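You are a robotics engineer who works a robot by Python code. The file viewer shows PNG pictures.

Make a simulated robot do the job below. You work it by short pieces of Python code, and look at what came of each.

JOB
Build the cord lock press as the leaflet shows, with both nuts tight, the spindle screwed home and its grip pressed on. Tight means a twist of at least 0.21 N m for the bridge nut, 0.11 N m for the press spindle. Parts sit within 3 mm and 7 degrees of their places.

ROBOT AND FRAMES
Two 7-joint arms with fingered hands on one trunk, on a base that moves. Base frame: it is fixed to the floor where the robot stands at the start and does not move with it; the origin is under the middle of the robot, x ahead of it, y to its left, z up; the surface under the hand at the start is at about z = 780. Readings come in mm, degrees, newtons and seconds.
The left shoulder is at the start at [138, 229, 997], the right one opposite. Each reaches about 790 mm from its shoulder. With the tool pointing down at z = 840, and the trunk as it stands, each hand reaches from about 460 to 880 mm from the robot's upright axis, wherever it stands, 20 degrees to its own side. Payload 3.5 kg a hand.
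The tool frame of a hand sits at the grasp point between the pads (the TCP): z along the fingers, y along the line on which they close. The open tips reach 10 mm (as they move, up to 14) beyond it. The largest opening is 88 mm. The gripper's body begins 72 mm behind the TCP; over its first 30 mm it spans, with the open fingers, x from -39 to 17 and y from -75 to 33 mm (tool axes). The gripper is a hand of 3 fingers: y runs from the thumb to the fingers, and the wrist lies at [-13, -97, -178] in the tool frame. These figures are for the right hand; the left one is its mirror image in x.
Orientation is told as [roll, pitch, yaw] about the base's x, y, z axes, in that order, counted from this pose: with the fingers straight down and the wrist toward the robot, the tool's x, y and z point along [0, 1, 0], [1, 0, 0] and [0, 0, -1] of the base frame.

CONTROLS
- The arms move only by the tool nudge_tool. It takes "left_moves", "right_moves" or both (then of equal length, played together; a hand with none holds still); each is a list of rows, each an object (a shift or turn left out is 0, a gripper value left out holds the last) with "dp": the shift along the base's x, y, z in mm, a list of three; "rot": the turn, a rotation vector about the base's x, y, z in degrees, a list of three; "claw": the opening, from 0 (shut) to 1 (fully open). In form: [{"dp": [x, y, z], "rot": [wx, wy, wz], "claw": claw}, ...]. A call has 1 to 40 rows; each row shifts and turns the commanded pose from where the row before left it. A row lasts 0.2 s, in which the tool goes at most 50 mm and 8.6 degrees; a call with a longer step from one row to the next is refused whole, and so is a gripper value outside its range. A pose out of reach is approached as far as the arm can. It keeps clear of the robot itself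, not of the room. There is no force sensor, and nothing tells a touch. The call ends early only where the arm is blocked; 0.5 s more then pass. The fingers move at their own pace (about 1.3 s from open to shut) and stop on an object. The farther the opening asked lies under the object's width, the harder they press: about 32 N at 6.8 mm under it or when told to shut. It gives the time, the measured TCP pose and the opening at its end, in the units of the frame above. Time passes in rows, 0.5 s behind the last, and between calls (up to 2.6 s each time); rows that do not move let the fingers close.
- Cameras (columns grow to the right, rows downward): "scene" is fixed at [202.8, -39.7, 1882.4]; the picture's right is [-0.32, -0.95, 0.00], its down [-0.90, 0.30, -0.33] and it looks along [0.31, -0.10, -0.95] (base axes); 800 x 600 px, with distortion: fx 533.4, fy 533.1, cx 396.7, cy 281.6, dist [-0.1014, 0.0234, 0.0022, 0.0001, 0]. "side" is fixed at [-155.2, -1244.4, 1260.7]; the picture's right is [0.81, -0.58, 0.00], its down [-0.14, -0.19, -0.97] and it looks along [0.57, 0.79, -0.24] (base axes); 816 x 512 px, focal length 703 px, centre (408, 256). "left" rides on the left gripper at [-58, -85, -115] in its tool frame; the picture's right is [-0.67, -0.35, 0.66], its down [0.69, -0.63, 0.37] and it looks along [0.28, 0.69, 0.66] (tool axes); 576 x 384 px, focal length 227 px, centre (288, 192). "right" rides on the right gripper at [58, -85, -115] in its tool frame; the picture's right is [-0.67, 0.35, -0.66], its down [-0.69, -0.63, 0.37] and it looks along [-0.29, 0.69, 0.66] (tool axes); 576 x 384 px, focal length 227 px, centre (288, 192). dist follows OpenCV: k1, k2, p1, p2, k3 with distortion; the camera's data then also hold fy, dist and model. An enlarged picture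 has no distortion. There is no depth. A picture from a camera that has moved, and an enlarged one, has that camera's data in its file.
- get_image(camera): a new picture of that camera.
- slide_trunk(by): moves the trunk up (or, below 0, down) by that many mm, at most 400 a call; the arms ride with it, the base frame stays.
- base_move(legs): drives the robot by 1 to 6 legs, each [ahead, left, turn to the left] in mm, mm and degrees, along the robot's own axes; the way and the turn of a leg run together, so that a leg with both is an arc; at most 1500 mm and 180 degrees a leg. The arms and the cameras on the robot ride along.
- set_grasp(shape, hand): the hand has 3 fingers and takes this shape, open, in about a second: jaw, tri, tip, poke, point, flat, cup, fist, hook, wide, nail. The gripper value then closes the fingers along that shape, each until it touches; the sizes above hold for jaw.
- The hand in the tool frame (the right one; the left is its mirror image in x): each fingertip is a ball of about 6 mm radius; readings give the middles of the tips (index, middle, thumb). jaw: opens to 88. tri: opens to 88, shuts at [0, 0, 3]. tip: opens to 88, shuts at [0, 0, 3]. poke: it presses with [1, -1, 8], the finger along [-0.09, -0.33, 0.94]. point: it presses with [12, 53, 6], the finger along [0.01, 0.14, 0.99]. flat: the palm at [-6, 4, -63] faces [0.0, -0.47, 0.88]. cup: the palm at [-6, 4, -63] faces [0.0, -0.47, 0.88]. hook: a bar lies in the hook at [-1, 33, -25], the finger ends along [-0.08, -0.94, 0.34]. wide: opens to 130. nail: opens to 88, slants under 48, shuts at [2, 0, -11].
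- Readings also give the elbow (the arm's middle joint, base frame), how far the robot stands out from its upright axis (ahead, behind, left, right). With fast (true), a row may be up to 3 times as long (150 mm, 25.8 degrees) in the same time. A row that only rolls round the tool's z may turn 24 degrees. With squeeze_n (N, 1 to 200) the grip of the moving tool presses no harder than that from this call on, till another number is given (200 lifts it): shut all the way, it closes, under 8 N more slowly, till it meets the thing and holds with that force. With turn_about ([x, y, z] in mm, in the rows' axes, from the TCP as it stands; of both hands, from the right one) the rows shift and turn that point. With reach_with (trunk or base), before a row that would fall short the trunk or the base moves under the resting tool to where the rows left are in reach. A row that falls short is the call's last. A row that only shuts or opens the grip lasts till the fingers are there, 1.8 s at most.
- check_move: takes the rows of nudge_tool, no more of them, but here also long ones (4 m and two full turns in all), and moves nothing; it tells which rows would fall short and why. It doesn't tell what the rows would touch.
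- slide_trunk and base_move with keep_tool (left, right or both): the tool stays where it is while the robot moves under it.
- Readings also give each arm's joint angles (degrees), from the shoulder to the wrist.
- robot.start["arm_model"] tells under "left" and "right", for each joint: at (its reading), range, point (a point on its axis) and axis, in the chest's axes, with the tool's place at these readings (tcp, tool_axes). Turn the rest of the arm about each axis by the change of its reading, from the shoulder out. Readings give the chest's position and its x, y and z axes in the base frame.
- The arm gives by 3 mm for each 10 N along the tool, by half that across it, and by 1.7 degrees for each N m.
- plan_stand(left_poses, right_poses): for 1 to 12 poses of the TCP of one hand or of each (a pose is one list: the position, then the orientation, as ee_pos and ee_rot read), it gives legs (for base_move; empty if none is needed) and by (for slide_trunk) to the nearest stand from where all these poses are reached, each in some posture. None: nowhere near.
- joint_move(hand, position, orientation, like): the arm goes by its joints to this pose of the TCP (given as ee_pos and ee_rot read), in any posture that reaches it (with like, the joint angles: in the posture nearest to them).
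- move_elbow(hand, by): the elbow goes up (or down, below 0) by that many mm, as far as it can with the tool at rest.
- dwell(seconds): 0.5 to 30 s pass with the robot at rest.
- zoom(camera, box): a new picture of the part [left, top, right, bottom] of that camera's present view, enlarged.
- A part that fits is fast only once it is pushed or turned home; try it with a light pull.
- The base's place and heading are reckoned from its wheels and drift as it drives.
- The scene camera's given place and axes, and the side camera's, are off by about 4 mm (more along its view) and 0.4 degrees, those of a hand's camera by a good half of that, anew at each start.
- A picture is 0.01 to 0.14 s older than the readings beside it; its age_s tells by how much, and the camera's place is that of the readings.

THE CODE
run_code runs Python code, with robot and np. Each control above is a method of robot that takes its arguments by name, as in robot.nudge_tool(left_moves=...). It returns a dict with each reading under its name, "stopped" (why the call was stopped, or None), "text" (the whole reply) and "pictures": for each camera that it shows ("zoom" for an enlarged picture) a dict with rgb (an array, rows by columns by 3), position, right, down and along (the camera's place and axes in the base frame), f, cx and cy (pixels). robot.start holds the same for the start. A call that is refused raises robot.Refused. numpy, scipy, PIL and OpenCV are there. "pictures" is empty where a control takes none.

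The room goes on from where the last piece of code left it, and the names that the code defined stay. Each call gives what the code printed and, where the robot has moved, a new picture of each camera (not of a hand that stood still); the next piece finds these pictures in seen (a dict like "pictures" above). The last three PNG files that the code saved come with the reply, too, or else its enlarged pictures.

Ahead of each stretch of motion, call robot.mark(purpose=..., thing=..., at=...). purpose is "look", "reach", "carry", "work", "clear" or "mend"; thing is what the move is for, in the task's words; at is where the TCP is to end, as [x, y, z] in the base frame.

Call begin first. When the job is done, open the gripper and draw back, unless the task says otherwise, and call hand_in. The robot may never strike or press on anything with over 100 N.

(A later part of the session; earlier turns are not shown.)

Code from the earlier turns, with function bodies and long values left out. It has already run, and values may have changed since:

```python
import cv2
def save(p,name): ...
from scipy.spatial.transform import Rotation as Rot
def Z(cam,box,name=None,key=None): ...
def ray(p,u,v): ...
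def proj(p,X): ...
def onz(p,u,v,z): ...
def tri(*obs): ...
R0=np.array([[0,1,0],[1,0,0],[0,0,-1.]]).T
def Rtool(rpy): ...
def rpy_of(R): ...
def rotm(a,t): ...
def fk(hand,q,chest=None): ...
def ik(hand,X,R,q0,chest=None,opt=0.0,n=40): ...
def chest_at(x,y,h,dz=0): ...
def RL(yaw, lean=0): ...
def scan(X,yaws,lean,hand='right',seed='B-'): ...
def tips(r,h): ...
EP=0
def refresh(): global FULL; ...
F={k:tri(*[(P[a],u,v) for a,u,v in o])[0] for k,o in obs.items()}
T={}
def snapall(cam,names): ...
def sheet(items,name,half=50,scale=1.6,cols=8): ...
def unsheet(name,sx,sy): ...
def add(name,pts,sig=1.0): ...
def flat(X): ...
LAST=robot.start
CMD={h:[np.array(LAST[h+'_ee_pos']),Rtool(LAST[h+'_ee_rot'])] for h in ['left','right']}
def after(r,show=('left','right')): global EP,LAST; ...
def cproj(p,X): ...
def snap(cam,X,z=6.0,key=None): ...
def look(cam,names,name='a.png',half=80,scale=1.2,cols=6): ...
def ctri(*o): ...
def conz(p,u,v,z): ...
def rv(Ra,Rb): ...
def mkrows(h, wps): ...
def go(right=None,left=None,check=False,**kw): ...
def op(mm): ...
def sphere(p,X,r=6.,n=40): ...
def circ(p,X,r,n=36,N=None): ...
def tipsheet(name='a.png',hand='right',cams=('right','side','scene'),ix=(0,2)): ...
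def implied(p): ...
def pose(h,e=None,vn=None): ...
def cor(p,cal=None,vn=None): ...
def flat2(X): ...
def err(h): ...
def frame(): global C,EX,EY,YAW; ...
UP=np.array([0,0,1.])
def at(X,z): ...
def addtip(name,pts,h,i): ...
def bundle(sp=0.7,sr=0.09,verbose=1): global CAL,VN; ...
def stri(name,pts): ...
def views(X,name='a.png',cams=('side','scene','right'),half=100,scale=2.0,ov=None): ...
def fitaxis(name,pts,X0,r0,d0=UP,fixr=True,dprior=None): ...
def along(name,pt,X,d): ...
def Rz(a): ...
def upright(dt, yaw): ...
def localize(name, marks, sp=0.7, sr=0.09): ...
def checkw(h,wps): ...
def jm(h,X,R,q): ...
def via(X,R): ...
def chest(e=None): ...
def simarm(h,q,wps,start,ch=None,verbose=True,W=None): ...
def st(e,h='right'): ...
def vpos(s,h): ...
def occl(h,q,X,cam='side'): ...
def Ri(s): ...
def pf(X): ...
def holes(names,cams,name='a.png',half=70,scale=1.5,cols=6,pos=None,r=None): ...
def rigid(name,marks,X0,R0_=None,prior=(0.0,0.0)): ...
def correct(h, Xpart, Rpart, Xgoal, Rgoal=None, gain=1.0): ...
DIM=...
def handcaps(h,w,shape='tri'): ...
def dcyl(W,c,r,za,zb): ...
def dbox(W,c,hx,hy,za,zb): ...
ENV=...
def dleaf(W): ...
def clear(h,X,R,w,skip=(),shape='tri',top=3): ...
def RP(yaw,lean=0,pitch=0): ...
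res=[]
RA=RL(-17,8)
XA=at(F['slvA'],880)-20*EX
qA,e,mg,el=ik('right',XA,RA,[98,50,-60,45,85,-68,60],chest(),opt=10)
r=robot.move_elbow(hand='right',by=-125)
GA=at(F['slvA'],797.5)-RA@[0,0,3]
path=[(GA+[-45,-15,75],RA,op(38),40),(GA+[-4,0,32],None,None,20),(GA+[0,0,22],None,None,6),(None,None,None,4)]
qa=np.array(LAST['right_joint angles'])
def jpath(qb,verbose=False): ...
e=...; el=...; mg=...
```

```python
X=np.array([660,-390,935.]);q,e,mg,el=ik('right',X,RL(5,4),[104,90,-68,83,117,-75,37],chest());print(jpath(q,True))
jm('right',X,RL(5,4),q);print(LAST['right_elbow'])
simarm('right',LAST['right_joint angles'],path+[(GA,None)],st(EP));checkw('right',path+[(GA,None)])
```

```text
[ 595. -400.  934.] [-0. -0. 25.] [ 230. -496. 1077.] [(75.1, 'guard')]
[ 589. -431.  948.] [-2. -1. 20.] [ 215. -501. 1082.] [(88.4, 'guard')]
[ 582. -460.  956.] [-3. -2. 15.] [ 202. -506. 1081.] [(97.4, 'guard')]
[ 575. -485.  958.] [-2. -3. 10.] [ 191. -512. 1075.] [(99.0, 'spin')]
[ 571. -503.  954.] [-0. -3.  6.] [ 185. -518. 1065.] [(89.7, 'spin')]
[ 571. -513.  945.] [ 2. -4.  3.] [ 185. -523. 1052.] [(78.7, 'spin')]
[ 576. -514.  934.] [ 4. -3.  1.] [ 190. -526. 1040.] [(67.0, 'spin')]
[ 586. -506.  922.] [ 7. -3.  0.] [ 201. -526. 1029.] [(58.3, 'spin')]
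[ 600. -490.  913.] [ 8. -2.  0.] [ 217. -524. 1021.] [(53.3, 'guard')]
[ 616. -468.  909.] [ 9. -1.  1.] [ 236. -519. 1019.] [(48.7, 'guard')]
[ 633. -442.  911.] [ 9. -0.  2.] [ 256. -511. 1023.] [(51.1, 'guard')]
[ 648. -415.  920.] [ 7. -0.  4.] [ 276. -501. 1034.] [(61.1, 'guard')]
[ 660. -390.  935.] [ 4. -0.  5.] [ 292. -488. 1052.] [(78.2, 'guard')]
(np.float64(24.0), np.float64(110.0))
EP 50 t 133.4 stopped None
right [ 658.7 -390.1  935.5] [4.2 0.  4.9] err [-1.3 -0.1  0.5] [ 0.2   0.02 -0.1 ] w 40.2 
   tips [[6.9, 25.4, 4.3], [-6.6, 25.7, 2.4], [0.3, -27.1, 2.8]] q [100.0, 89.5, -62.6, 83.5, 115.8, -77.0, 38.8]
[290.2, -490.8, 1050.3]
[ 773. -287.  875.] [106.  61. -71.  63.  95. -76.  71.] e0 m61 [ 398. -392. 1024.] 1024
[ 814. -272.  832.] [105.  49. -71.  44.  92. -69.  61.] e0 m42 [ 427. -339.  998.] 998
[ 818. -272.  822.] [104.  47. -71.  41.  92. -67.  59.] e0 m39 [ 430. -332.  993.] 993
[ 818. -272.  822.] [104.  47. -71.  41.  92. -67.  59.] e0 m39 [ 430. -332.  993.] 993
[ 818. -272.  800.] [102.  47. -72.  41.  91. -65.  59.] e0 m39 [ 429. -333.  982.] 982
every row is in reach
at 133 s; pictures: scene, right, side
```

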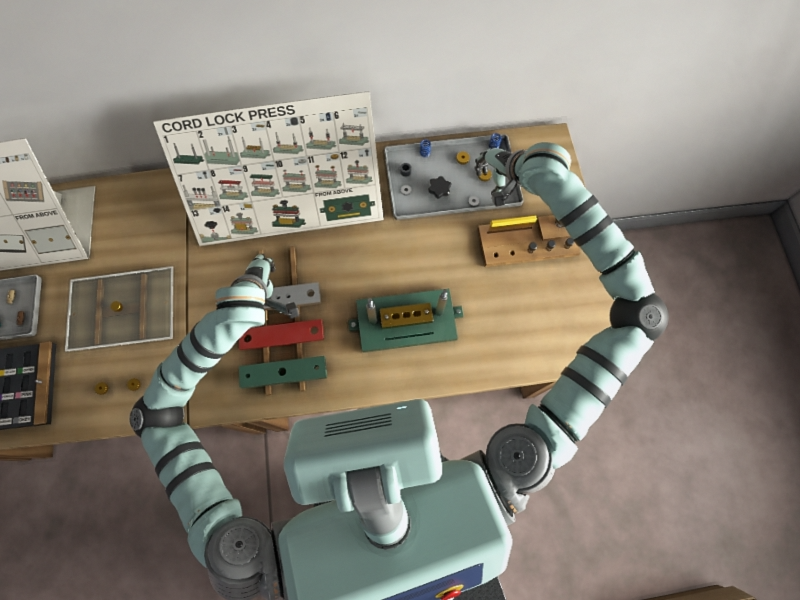

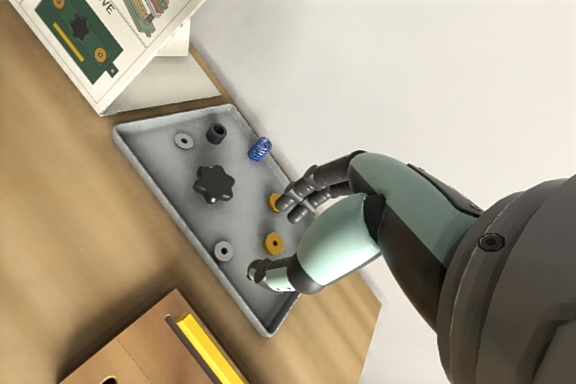

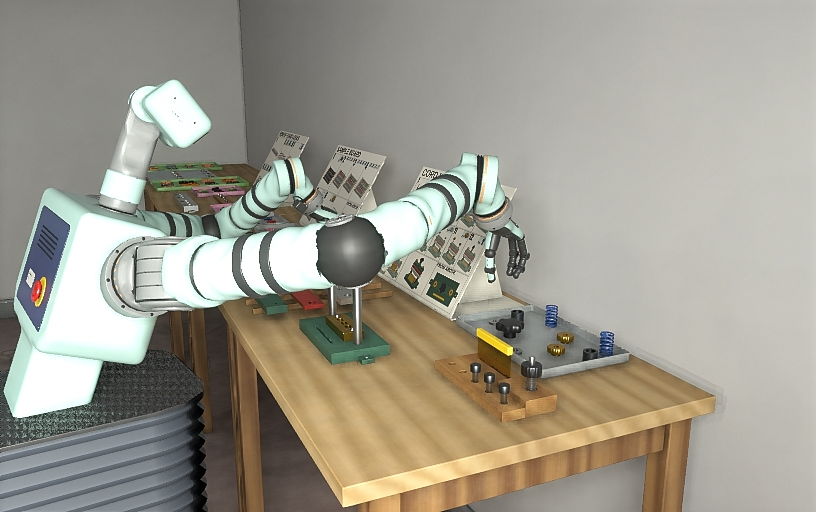

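```python
path=[(GA+[-45,-15,75],RA,op(38),40),(GA+[-3,0,32],None,None,22),(GA+[0,0,8],None,None,12),(GA+[0,0,1],None,None,4),(None,None,None,4)]
go(right=path)
def cyl(p,c,dims,n=24): return [circ(p,c+dz*UP,r,n) for dz,r in dims]
tp=tips(LAST,'right')
views(F['slvA']-4*UP,cams=('right','side','scene'),half=150,scale=1.4,ov=lambda p:cyl(p,F['slvA'],DIM['slv'][:2]))
Xp,R=pose('right');print(R.T@(F['slvA']-Xp),tp[:,2])
```

```text
EP 51 t 137.0 stopped None
right [ 817.2 -271.7  802.4] [  7.9   0.1 -16.9] err [-1.06  0.04  0.93] [-0.07  0.12  0.1 ] w 38.2 
   tips [[7.4, 24.8, 3.9], [-6.8, 25.0, 2.9], [-0.2, -26.1, 1.3]] q [103.7, 48.7, -73.4, 44.2, 91.5, -65.2, 61.1]
[ 1.03   1.024 -2.403] [799.511 798.549 801.13 ]
at 137 s; pictures: scene, right, side, a.png
```

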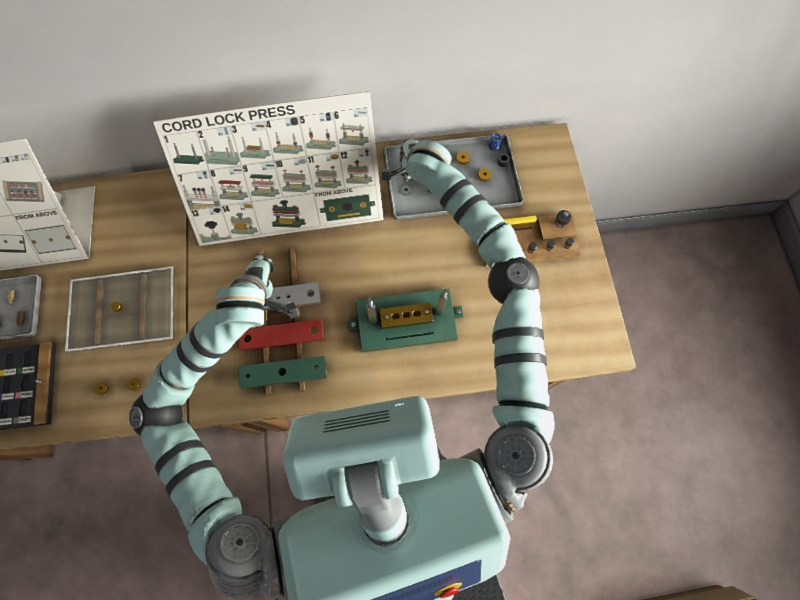

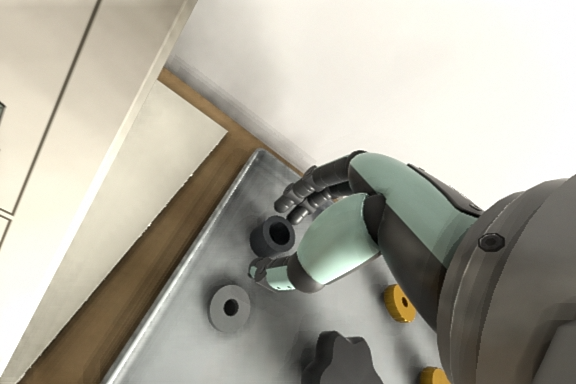

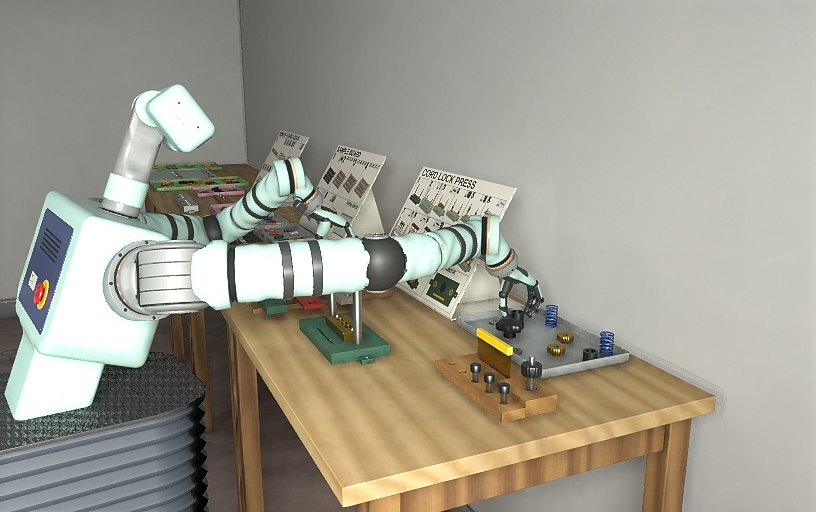

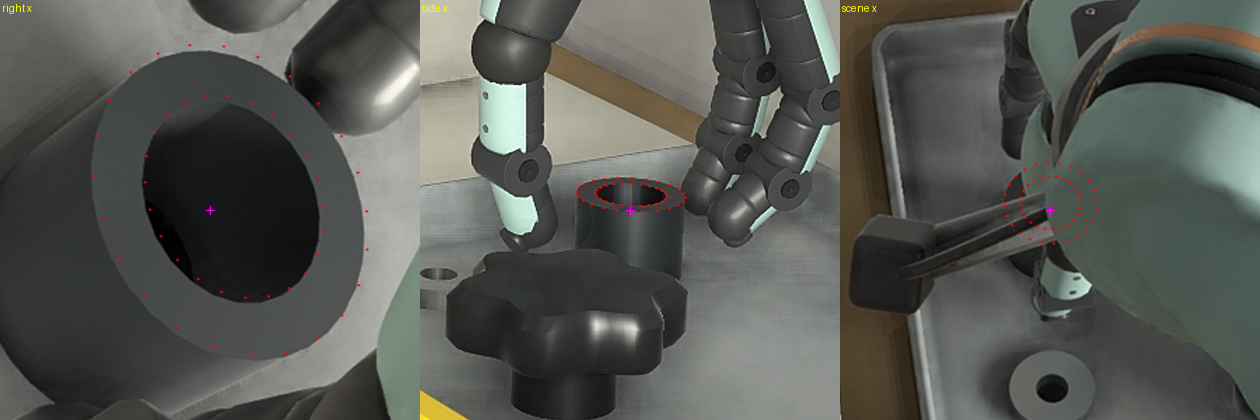

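```python
localize('a.png',[(231,203,'slvA')]);e=err('right');G=at(F['slvA'],797)-RA@[0,0,3]-e
go(right=[(G,None,None,2),(None,None,0,4),(None,None,None,4)],squeeze_n=8)
views(F['slvA']-4*UP,cams=('right','side'),half=150,scale=1.4,ov=lambda p:cyl(p,F['slvA'],DIM['slv'][:2]))
it=[]
for n in ['postL','postR']:
    p=T[('side',0,n)];it.append((p,cproj(p,at(F[n],928)),n,[circ(p,at(F[n],z),r,16) for z,r in [(944.6,3),(912,6.8),(910.8,8)]]))
sheet(it,'b.png',half=80,scale=3,cols=2)
```

```text
loc ('right', 51) [ 0.67 -0.09  0.44  0.    0.   -0.  ] [ 0.1 -0.2]
EP 52 t 139.0 stopped None
right [ 820.2 -271.3  799.3] [  7.9   0.2 -16.9] err [1.55 0.39 0.7 ] [-0.04  0.22  0.1 ] w 19.5 
   tips [[7.2, 11.9, 3.3], [-7.2, 13.4, 3.4], [-0.7, -17.9, 1.9]] q [103.4, 48.4, -73.3, 43.8, 91.3, -64.9, 60.8]
at 139 s; pictures: scene, right, side, a.png, b.png
```

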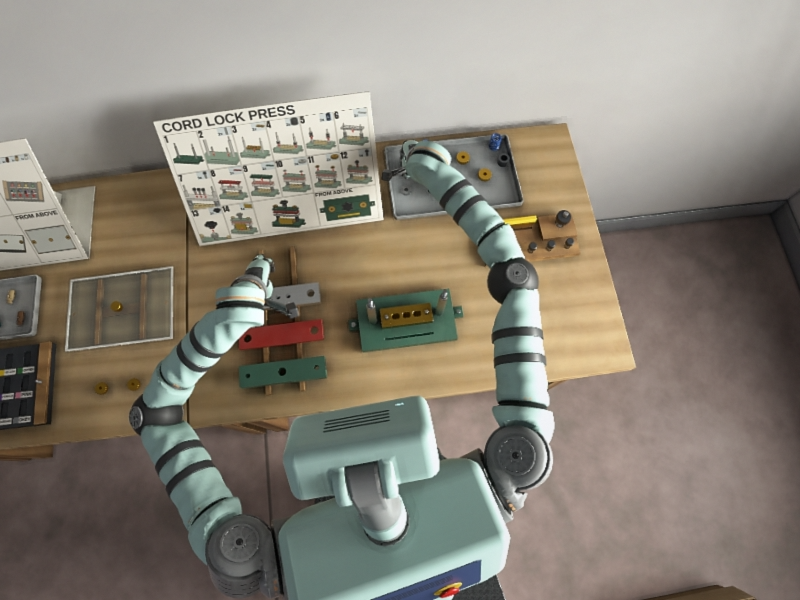

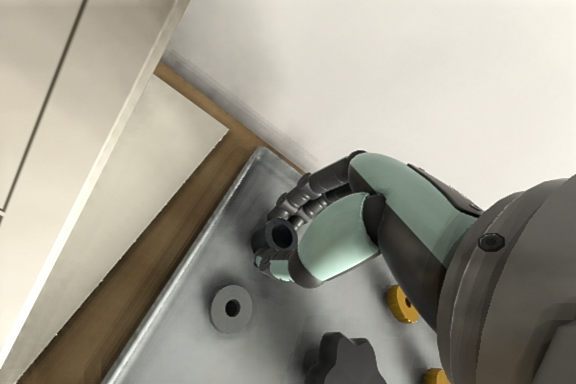

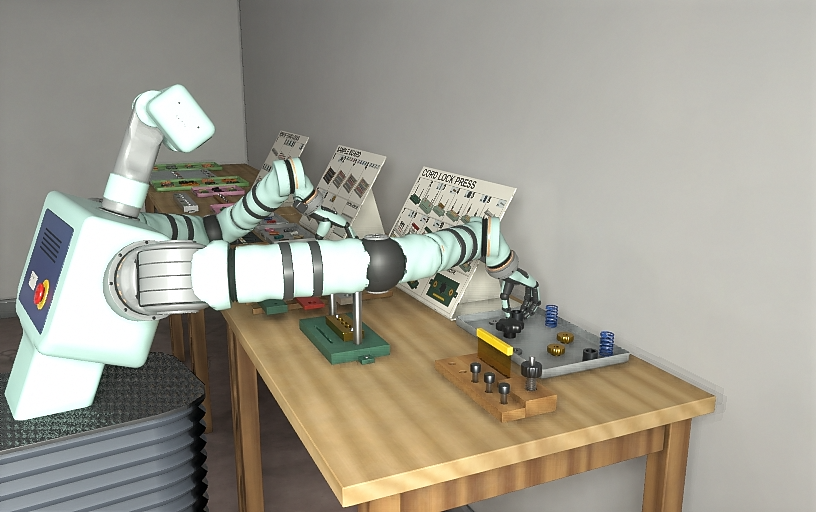

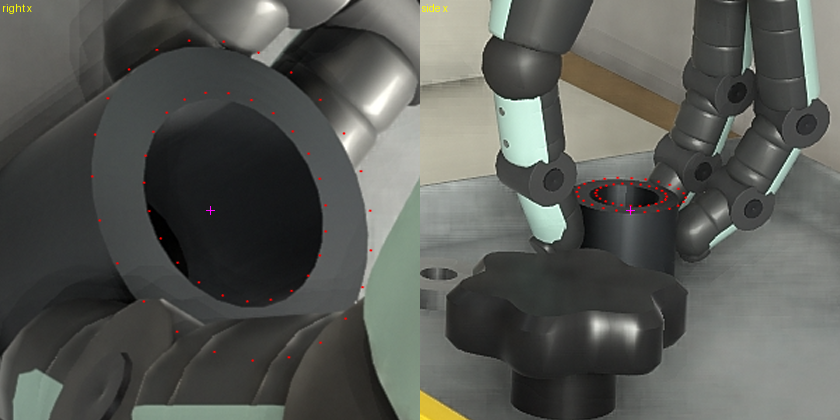

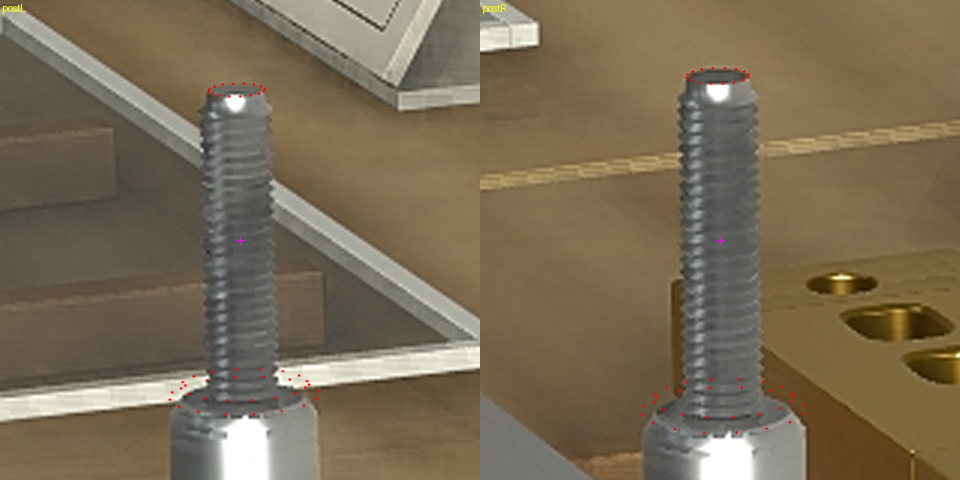

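```python
ZS=910.6
for n in ['postL','postR']: ENV[n]=lambda W,n=n:np.minimum(dcyl(W,F[n],8,800,ZS),dcyl(W,F[n],4,ZS,944.6))
Xp,R=pose('right');ts=conz(*unsheet('a.png',233,204)[:3],F['slvA'][2]);tt=R.T@(ts-Xp);dt=R.T@UP;print(tt)
ENV.pop('slvA')
Rq=upright(dt,0);H=at(F['postL'],ZS+4+20)-Rq@tt
robot.mark(purpose='carry',thing='spacer sleeve',at=[float(H[0]),float(H[1]),818])
p0=CMD['right'][0]
path=[(p0+12*UP,None,None,6),(p0+[-12,0,55],None,None,22),(np.array([680,-220,950.]),RL(-8,8),None,45),(at(H+25*EX,978),Rq,None,45),(at(H,970),None,None,14),(H+8*UP,None,None,12),(H,None,None,4),(None,None,None,4)]
simarm('right',LAST['right_joint angles'],path,st(EP))
for z,lean in [(912,12),(895,22),(870,26),(817,26)]:
    R_=RL(0,lean);X=at(F['postL'],z)-R_@[0,-1.5,3];pts,rs=handcaps('right',26);W=X+pts@R_.T;m=pts[:,2]<-35;print(z,(ENV['postL'](W[m])-rs[m]).min().round(1),clear('right',X,R_,34,skip=('postL',)))
if go(right=path,check=True):
    go(right=path);Xp,R=pose('right');ts=Xp+R@tt
    views(at(F['postL'],930),cams=('right','side','scene'),half=150,scale=1.4,ov=lambda p:cyl(p,ts,DIM['slv'][:2])+[circ(p,F['postL'],3,12)])
```

```text
[ 0.152 -2.742 -5.643]
[ 819. -272.  811.] [104.  49. -73.  44.  92. -67.  61.] e0 m42 [ 431. -340.  987.] 987
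[ 807. -272.  854.] [108.  53. -73.  50.  95. -72.  65.] e0 m48 [ 423. -355. 1009.] 999
[ 680. -220.  950.] [116.  73. -72.  92. 105. -88.  84.] e0 m52 [ 363. -427. 1067.] 1015
[521. -91. 978.] [131.  71. -73. 122. 116. -99. 116.] e0 m22 [ 356. -405. 1120.] 1070
[497. -86. 970.] [ 133.   71.  -74.  127.  117. -100.  121.] e0 m17 [ 353. -406. 1124.] 1124
[497. -86. 937.] [129.  71. -75. 130. 111. -97. 124.] e0 m14 [ 360. -408. 1110.] 1110
[497. -86. 929.] [128.  71. -75. 131. 109. -97. 124.] e0 m13 [ 361. -408. 1107.] 1107
[497. -86. 929.] [128.  71. -75. 131. 109. -97. 124.] e0 m13 [ 361. -408. 1107.] 1107
912 16.2 [(88.4, 'postR'), (88.6, 'nest'), (103.4, 'base')]
895 16.9 [(67.1, 'postR'), (70.8, 'nest'), (85.3, 'base')]
870 14.4 [(43.4, 'postR'), (46.3, 'nest'), (59.8, 'base')]
817 12.1 [(4.5, 'nest'), (6.8, 'base'), (26.6, 'table')]
22 rows: every row is in reach
EP 53 t 144.3 stopped None
right [496.4 -86.4 929.9] [ 7.9  0.2 -0.1] err [-0.21 -0.06  0.92] [ 0.   0.  -0.1] w 17.9 
   tips [[7.1, 12.1, 4.3], [-7.8, 14.7, 2.7], [-0.7, -17.9, 1.9]] q [128.9, 71.0, -76.9, 130.7, 109.0, -95.9, 123.8]
at 144 s; pictures: scene, right, side, a.png
```

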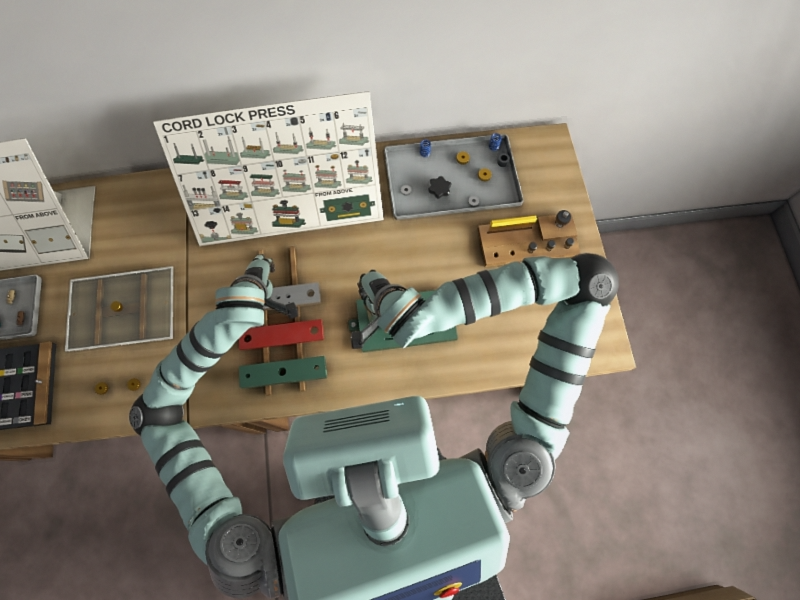

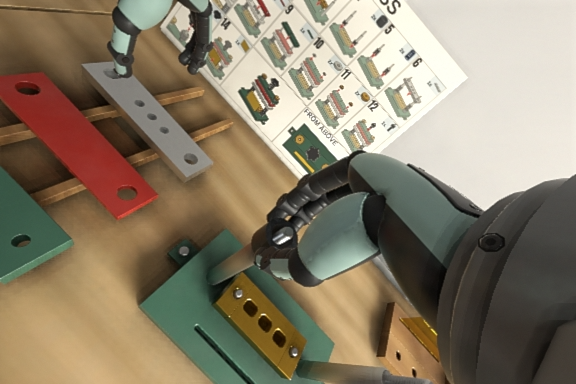

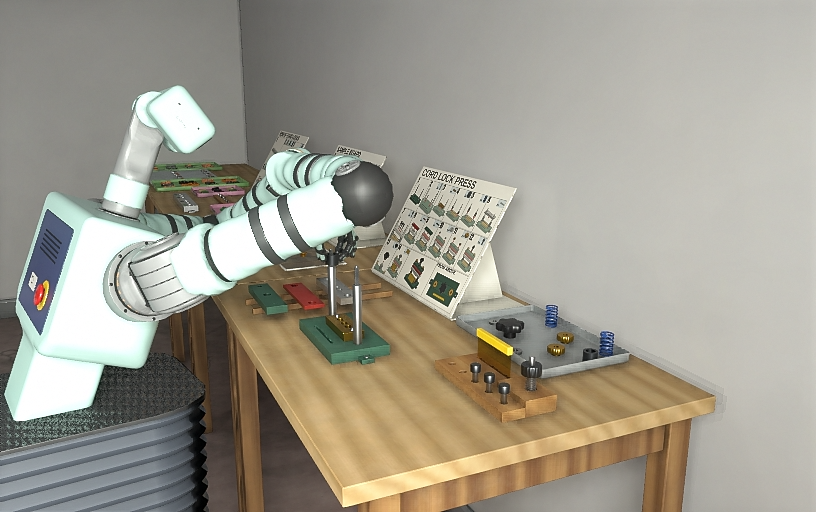

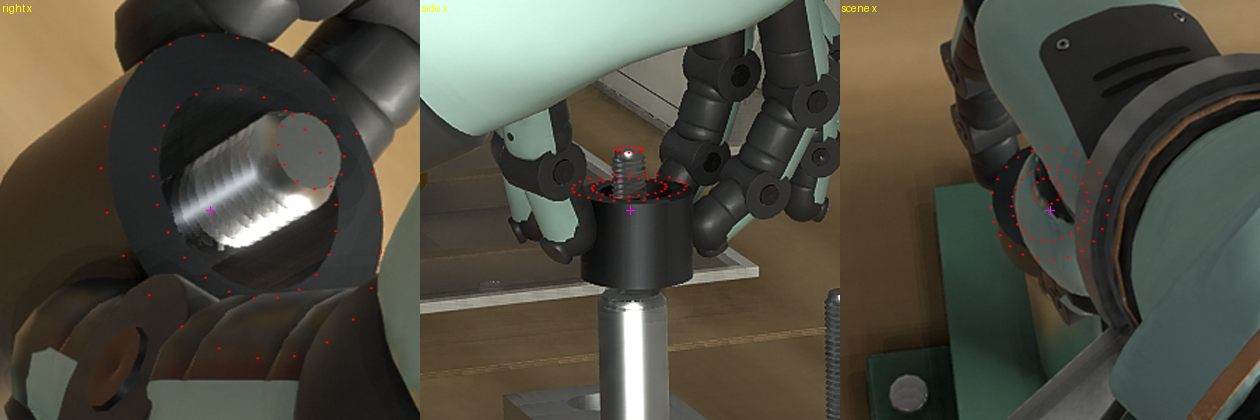

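```python
localize('a.png',[(310,151,'postL')])
ts,r_=stri('a.png',[(250,191),(637,189)]);print(ts-F['postL'],r_)
Xp,R=pose('right');tt=R.T@(ts-Xp);gt=tt+R.T@(-8*UP);e=err('right');print(tt,e)
def slide(post,gt,yaw,prof,e,pitch=0):
    # gt: the tool point that stays on the post's axis; prof: (z of that point, lean, mm per row)
    return [(at(F[post],z)-RP(yaw,l,pitch)@gt-e*[.7,.7,0.7],RP(yaw,l,pitch),None,v,6) for z,l,v in prof]
zc=(Xp+R@gt)[2]
path=slide('postL',gt,0,[(zc-2,8,2),(zc-10,8,2.7),(905,13,7),(885,24,10),(830,26,18),(818,26,6),(815,26,3)],e)+[(None,None,None,4)]
simarm('right',LAST['right_joint angles'],path,st(EP))
robot.mark(purpose='work',thing='spacer sleeve',at=[float(a) for a in path[-2][0]])
if go(right=path,check=True):
    go(right=path)
    views(at(F['postL'],818),cams=('right','side','scene'),half=150,scale=1.4,ov=lambda p:cyl(p,at(F['postL'],820.8),DIM['slv'][:1]))
```

```text
loc ('right', 53) [ 0.07 -0.02  0.07  0.    0.    0.  ] [ 0. -0.]
[ 1.129 -0.875 -9.719] [0.4, 0.4]
[-0.756 -1.467 -4.844] [-0.141 -0.088  0.986]
[495. -85. 927.] [129.  71. -77. 131. 108. -96. 124.] e0 m13 [ 360. -407. 1106.] 1106
[495. -85. 919.] [128.  71. -77. 132. 107. -95. 125.] e0 m12 [ 362. -407. 1102.] 1102
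[495. -86. 908.] [123.  73. -76. 134. 101. -90. 125.] e0 m10 [ 357. -421. 1087.] 1087
[495. -86. 888.] [113.  79. -72. 138.  89. -76. 124.] e0 m6 [ 340. -451. 1058.] 1058
[495. -87. 833.] [103.  78. -75. 140.  74. -72. 128.] e0 m4 [ 346. -455. 1025.] 1025
[495. -87. 821.] [101.  77. -76. 140.  71. -71. 129.] e0 m4 [ 347. -455. 1017.] 1017
[495. -87. 818.] [101.  77. -76. 140.  70. -71. 129.] e0 m4 [ 348. -455. 1015.] 1015
[495. -87. 818.] [101.  77. -76. 140.  70. -71. 129.] e0 m4 [ 348. -455. 1015.] 1015
17 rows: every row is in reach
EP 54 t 147.7 stopped None
right [496.3 -86.6 819.1] [25.8 -0.1  0. ] err [ 0.87 -0.02  1.21] [-0.2 -0.1 -0. ] w 17.8 
   tips [[7.1, 12.1, 4.3], [-7.8, 14.7, 2.7], [-0.7, -17.9, 1.9]] q [100.6, 76.6, -74.9, 140.3, 70.6, -72.2, 129.2]
at 148 s; pictures: scene, right, side, a.png
```

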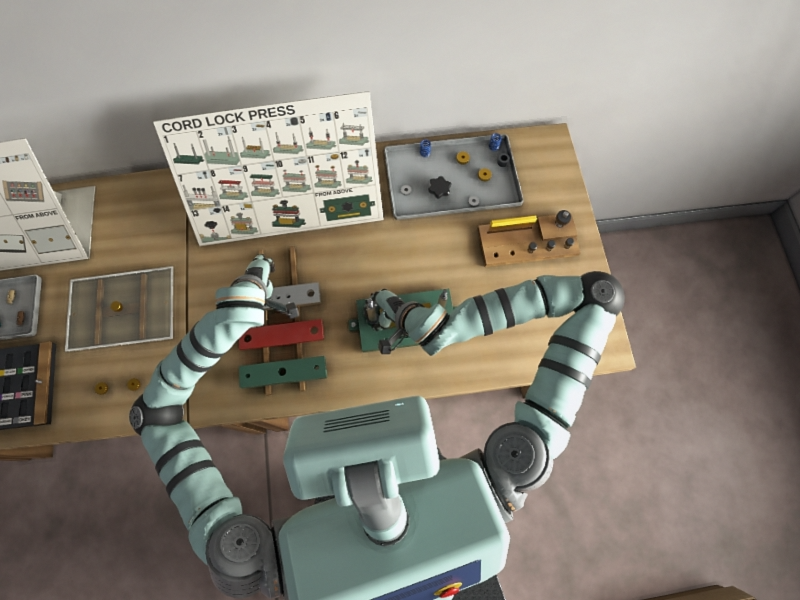

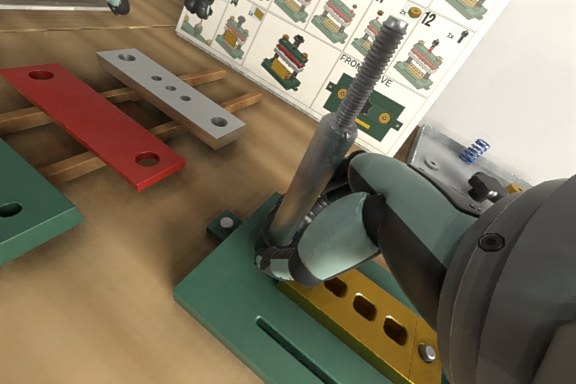

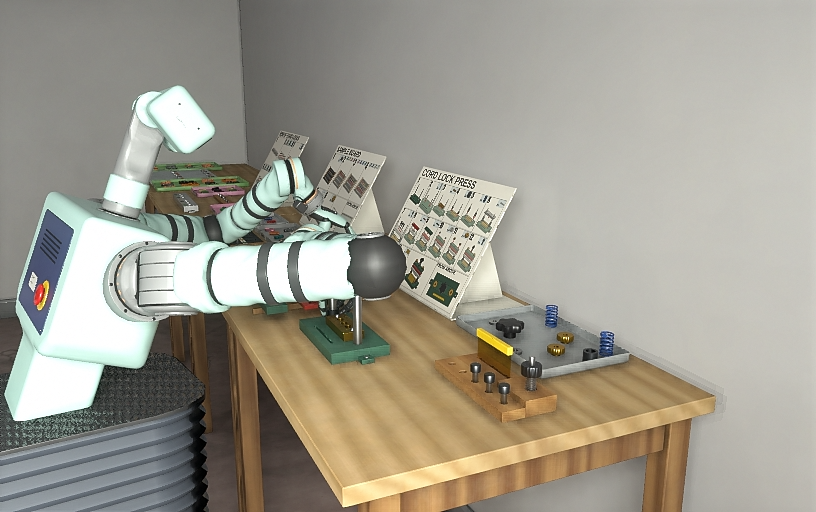

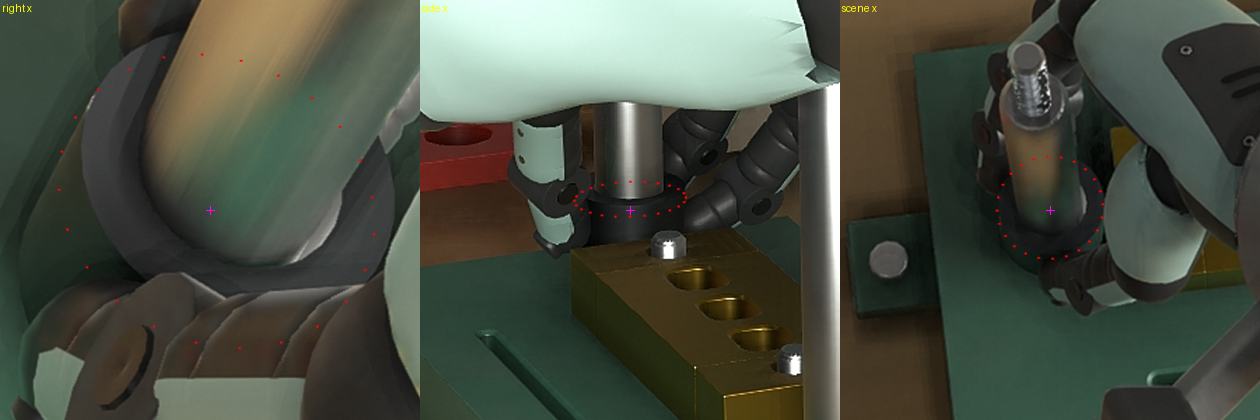

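```python
import inspect
from PIL import Image
for c in ['scene','side','right']:
    p=robot.get_image(camera=c)['pictures'][c]
    Image.fromarray(p['rgb']).resize((int(p['rgb'].shape[1]*1.6),int(p['rgb'].shape[0]*1.6)),Image.LANCZOS).save(f'{c}.png')
```

```text
at 148 s; pictures: scene.png, side.png, right.png
```

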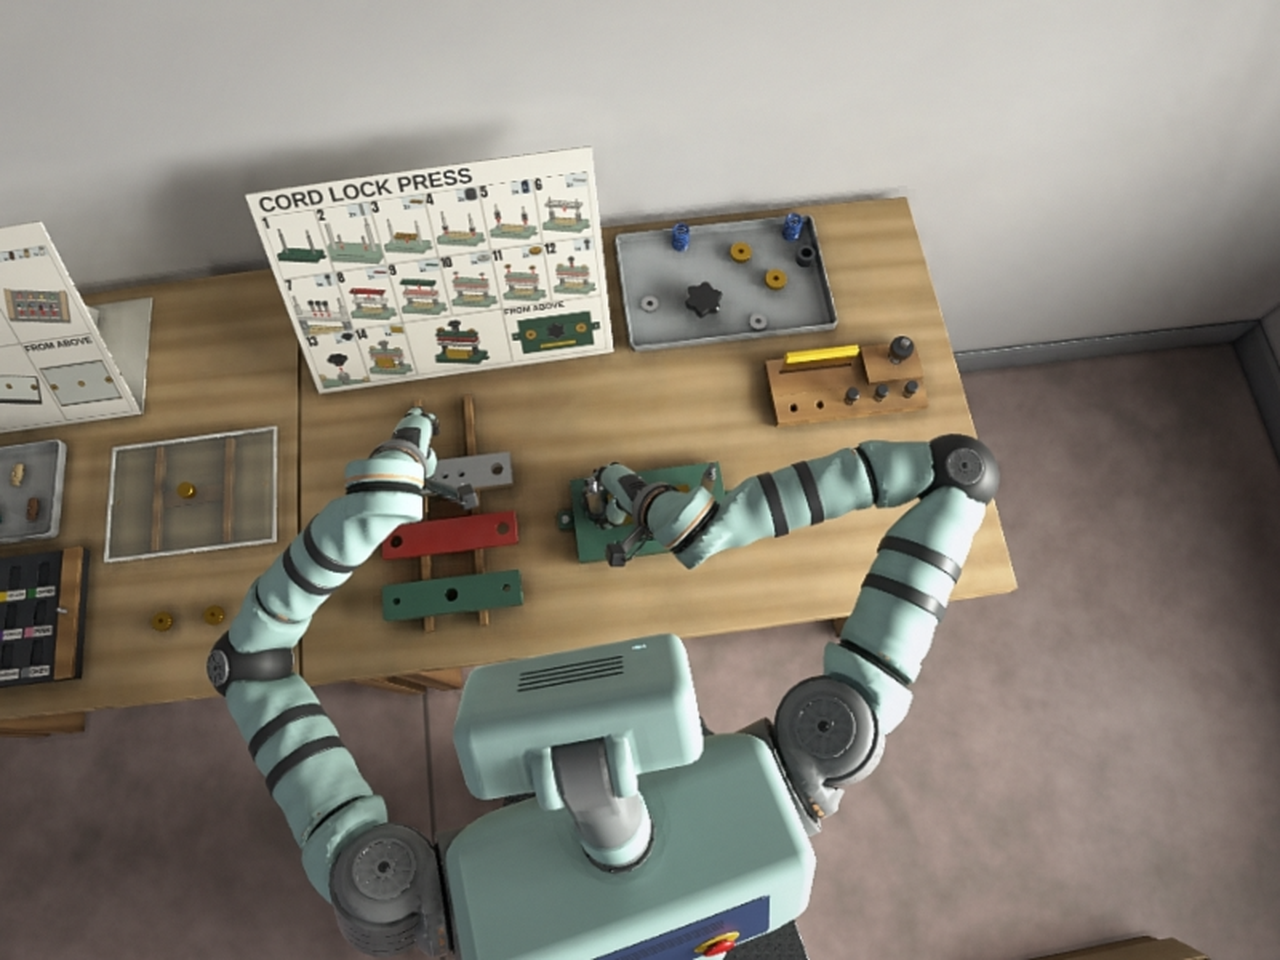

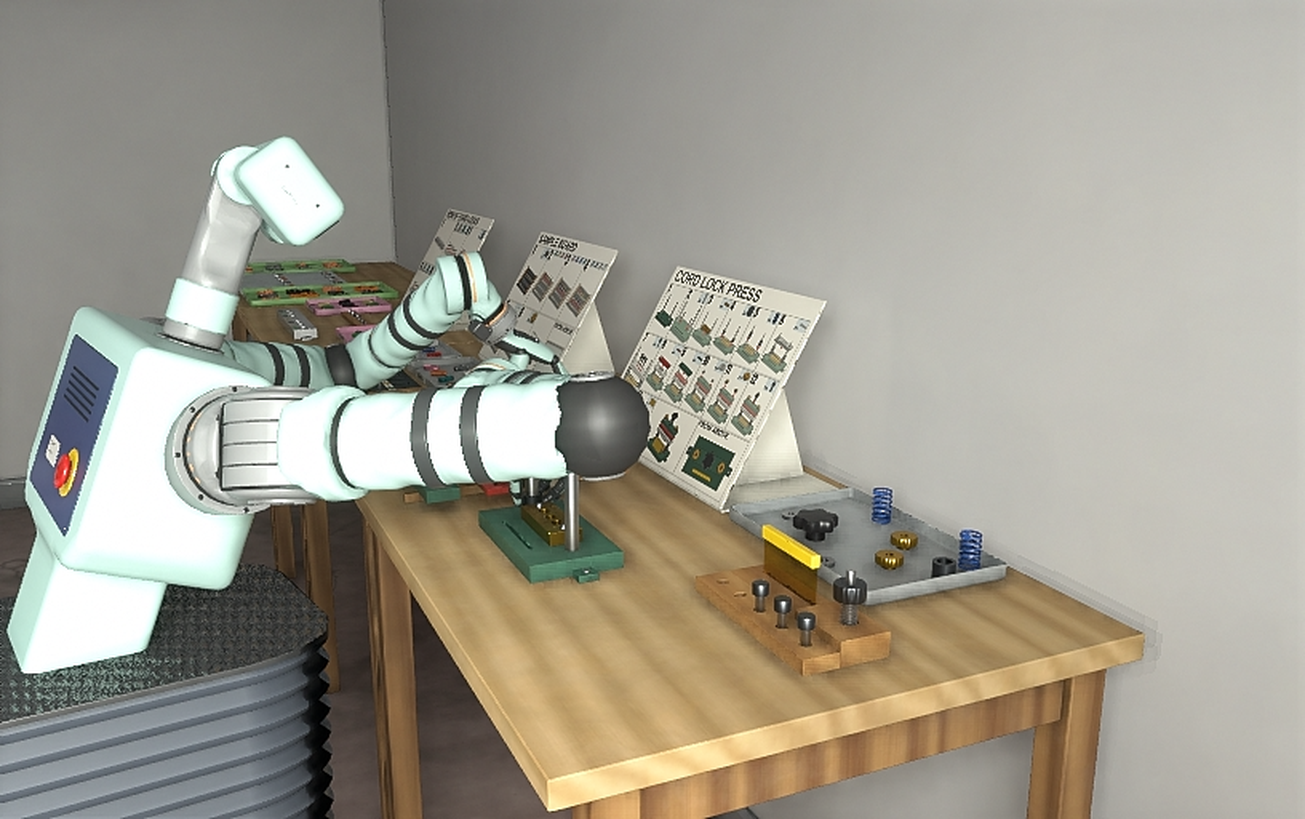

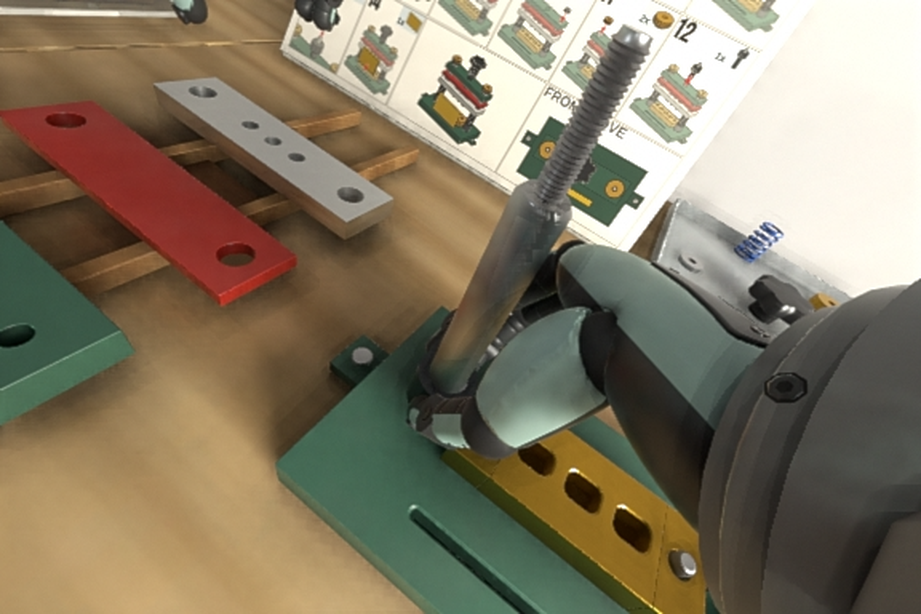

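```python
a=Z('scene',[155,100,285,197]);b=Z('scene',[265,90,395,187]);c=Z('scene',[175,165,305,262]);d=Z('scene',[265,150,395,247])
im=np.vstack([np.hstack([a['rgb'],b['rgb']]),np.hstack([c['rgb'],d['rgb']])]);Image.fromarray(im.astype(np.uint8)).save('leaf.png');print(im.shape)
print(CMD['right'], LAST['right_grip_width'])
import re
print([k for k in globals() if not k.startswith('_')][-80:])
```

```text
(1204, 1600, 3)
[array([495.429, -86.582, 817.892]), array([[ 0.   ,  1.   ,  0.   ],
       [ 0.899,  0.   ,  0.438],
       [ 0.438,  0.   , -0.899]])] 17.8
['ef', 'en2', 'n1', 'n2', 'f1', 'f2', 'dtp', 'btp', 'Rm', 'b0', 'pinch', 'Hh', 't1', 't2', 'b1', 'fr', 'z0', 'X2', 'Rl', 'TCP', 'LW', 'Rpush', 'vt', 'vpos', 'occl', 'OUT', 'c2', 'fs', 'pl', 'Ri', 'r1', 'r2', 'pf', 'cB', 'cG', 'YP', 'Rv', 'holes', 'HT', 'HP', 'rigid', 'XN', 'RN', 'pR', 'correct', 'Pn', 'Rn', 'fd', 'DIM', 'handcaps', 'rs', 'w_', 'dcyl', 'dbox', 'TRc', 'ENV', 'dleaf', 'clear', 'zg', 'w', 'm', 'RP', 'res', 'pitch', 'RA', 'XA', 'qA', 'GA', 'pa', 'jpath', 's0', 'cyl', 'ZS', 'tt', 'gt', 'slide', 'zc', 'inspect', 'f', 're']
at 148 s; pictures: leaf.png
```

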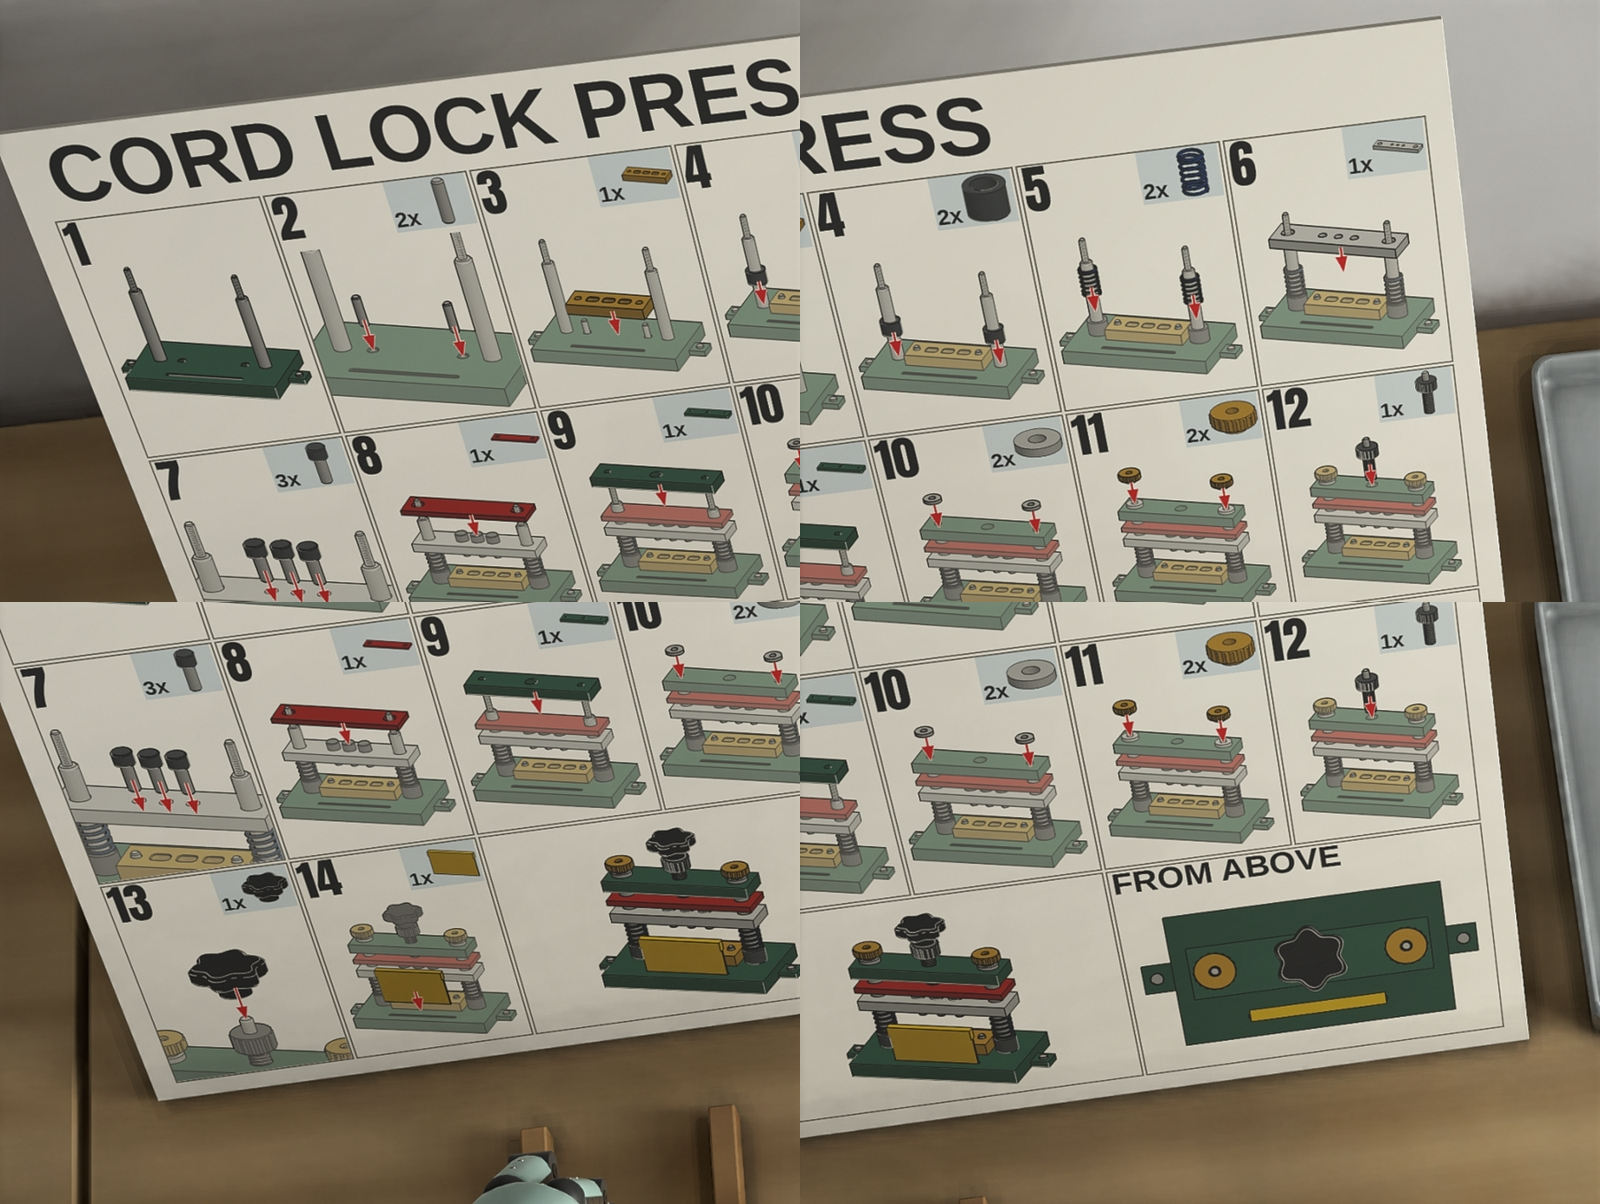

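```python
print(tips(LAST,'right'), gt, LAST['right_joint angles'])
def pathclear(h,wps,w,start=None,skip=(),shape='tri'):
    p,R=start or CMD[h]
    for wp in wps:
        X=p if wp[0] is None else np.array(wp[0],float);R2=R if wp[1] is None else wp[1];a=rv(R,R2)
        if len(wp)>2 and wp[2] is not None: w=wp[2]*88
        n=max(2,int(np.linalg.norm(X-p)/6));best=(1e9,)
        for s in np.linspace(0,1,n+1)[1:]:
            c=clear(h,p+(X-p)*s,cv2.Rodrigues(np.radians(a*s))[0]@R,w,skip,shape,1)[0]
            if c<best: best=c+(round(s,2),)
        print('  ',X.round(),best);p,R=X,R2
res=[]
for yaw in range(-40,5,3):
  for lean in (4,8,12,16,20):
    for pitch in (-8,-4,0):
        R=RP(yaw,lean,pitch);X=at(F['slvB'],799.5)-R@[0,-1,3]
        res.append((clear('right',X,R,32,skip=('slvB',))[0],yaw,lean,pitch))
res.sort(reverse=True);print(res[:12])
views(F['slvB'],'a.png',('side','scene'),half=150,scale=2,ov=lambda p:cyl(p,F['slvB'],DIM['slv']))
```

```text
[[508.401 -78.336 818.34 ]
 [511.01  -92.447 813.3  ]
 [478.404 -86.403 817.053]] [-1.856 -1.439  3.08 ] [100.6, 76.6, -74.9, 140.3, 70.6, -72.2, 129.2]
[((3.7, 'trayR'), -22, 20, -8), ((3.4, 'sprB'), -19, 20, -8), ((3.4, 'sprB'), -22, 16, -8), ((3.3, 'sprB'), -25, 12, -8), ((3.2, 'trayR'), -25, 16, -8), ((2.8, 'trayR'), -22, 20, -4), ((2.8, 'trayR'), -25, 20, -8), ((2.4, 'trayR'), -28, 12, -8), ((2.4, 'trayR'), -28, 8, -8), ((2.4, 'sprB'), -16, 20, -8), ((2.4, 'sprB'), -19, 20, -4), ((2.4, 'sprB'), -22, 16, -4)]
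at 148 s; pictures: a.png
```

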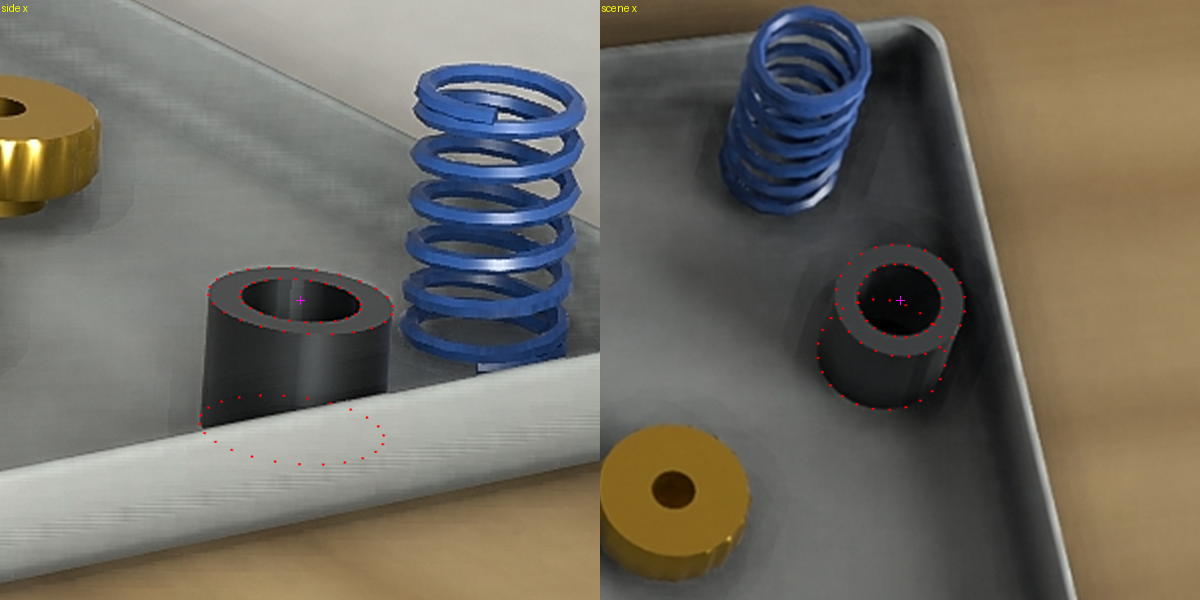

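```python
RB=RP(-22,16,-6);XB=at(F['slvB'],798.7)-RB@[0,-1.3,3]
print(clear('right',XB,RB,32,skip=('slvB',)),clear('right',XB,RB,32))
p0,R0c=CMD['right']
wp=[(p0+[0,-6,35],None,None,12),(p0+[12,-22,110],None,None,30),(np.array([560,-190,975.]),RP(-5,22,-2),op(33),45),(np.array([720,-440,930.]),RP(-19,17,-5),None,48),(XB+[0,0,62],RB,None,35),(XB+[0,0,42],RB,None,12)]
pathclear('right',wp+[(XB,RB,None)],36,skip=('slvB',))
simarm('right',LAST['right_joint angles'],wp+[(XB,RB)],st(EP,'right'));checkw('right',wp+[(XB,RB)])
```

```text
[(2.7, 'sprB'), (3.2, 'trayR'), (4.7, 'floor')] [(0.6, 'slvB'), (2.7, 'sprB'), (3.2, 'trayR')]
   [495. -93. 853.] (7.3, 'nest', np.float64(0.2))
   [ 507. -109.  928.] (5.6, 'postL', np.float64(0.58))
   [ 560. -190.  975.] (14.7, 'postL', np.float64(0.06))
   [ 720. -440.  930.] (72.1, 'postR', np.float64(0.02))
   [ 771. -501.  864.] (35.6, 'sprB', np.float64(1.0))
   [ 771. -501.  844.] (17.0, 'sprB', np.float64(1.0))
   [ 771. -501.  802.] (2.5, 'sprB', np.float64(1.0))
[495. -93. 853.] [106.  80. -73. 140.  79. -72. 126.] e0 m4 [ 337. -460. 1036.] 1025
[ 507. -109.  928.] [115.  85. -69. 134.  98. -73. 114.] e0 m10 [ 314. -467. 1069.] 1044
[ 560. -190.  975.] [117.  92. -68. 122. 109. -77.  97.] e0 m22 [ 281. -485. 1076.] 1071
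[ 720. -440.  930.] [104.  87. -71.  71. 109. -64.  53.] e0 m55 [ 307. -481. 1041.] 1041
[ 771. -501.  864.] [ 98.  73. -69.  43. 112. -56.  33.] e0 m41 [ 360. -446. 1002.] 1002
[ 771. -501.  844.] [ 96.  73. -69.  44. 112. -53.  32.] e0 m42 [ 359. -448.  993.] 993
[ 771. -501.  802.] [ 91.  72. -69.  44. 111. -48.  30.] e0 m42 [ 359. -449.  975.] 975
every row is in reach
at 148 s; pictures: scene, side
```

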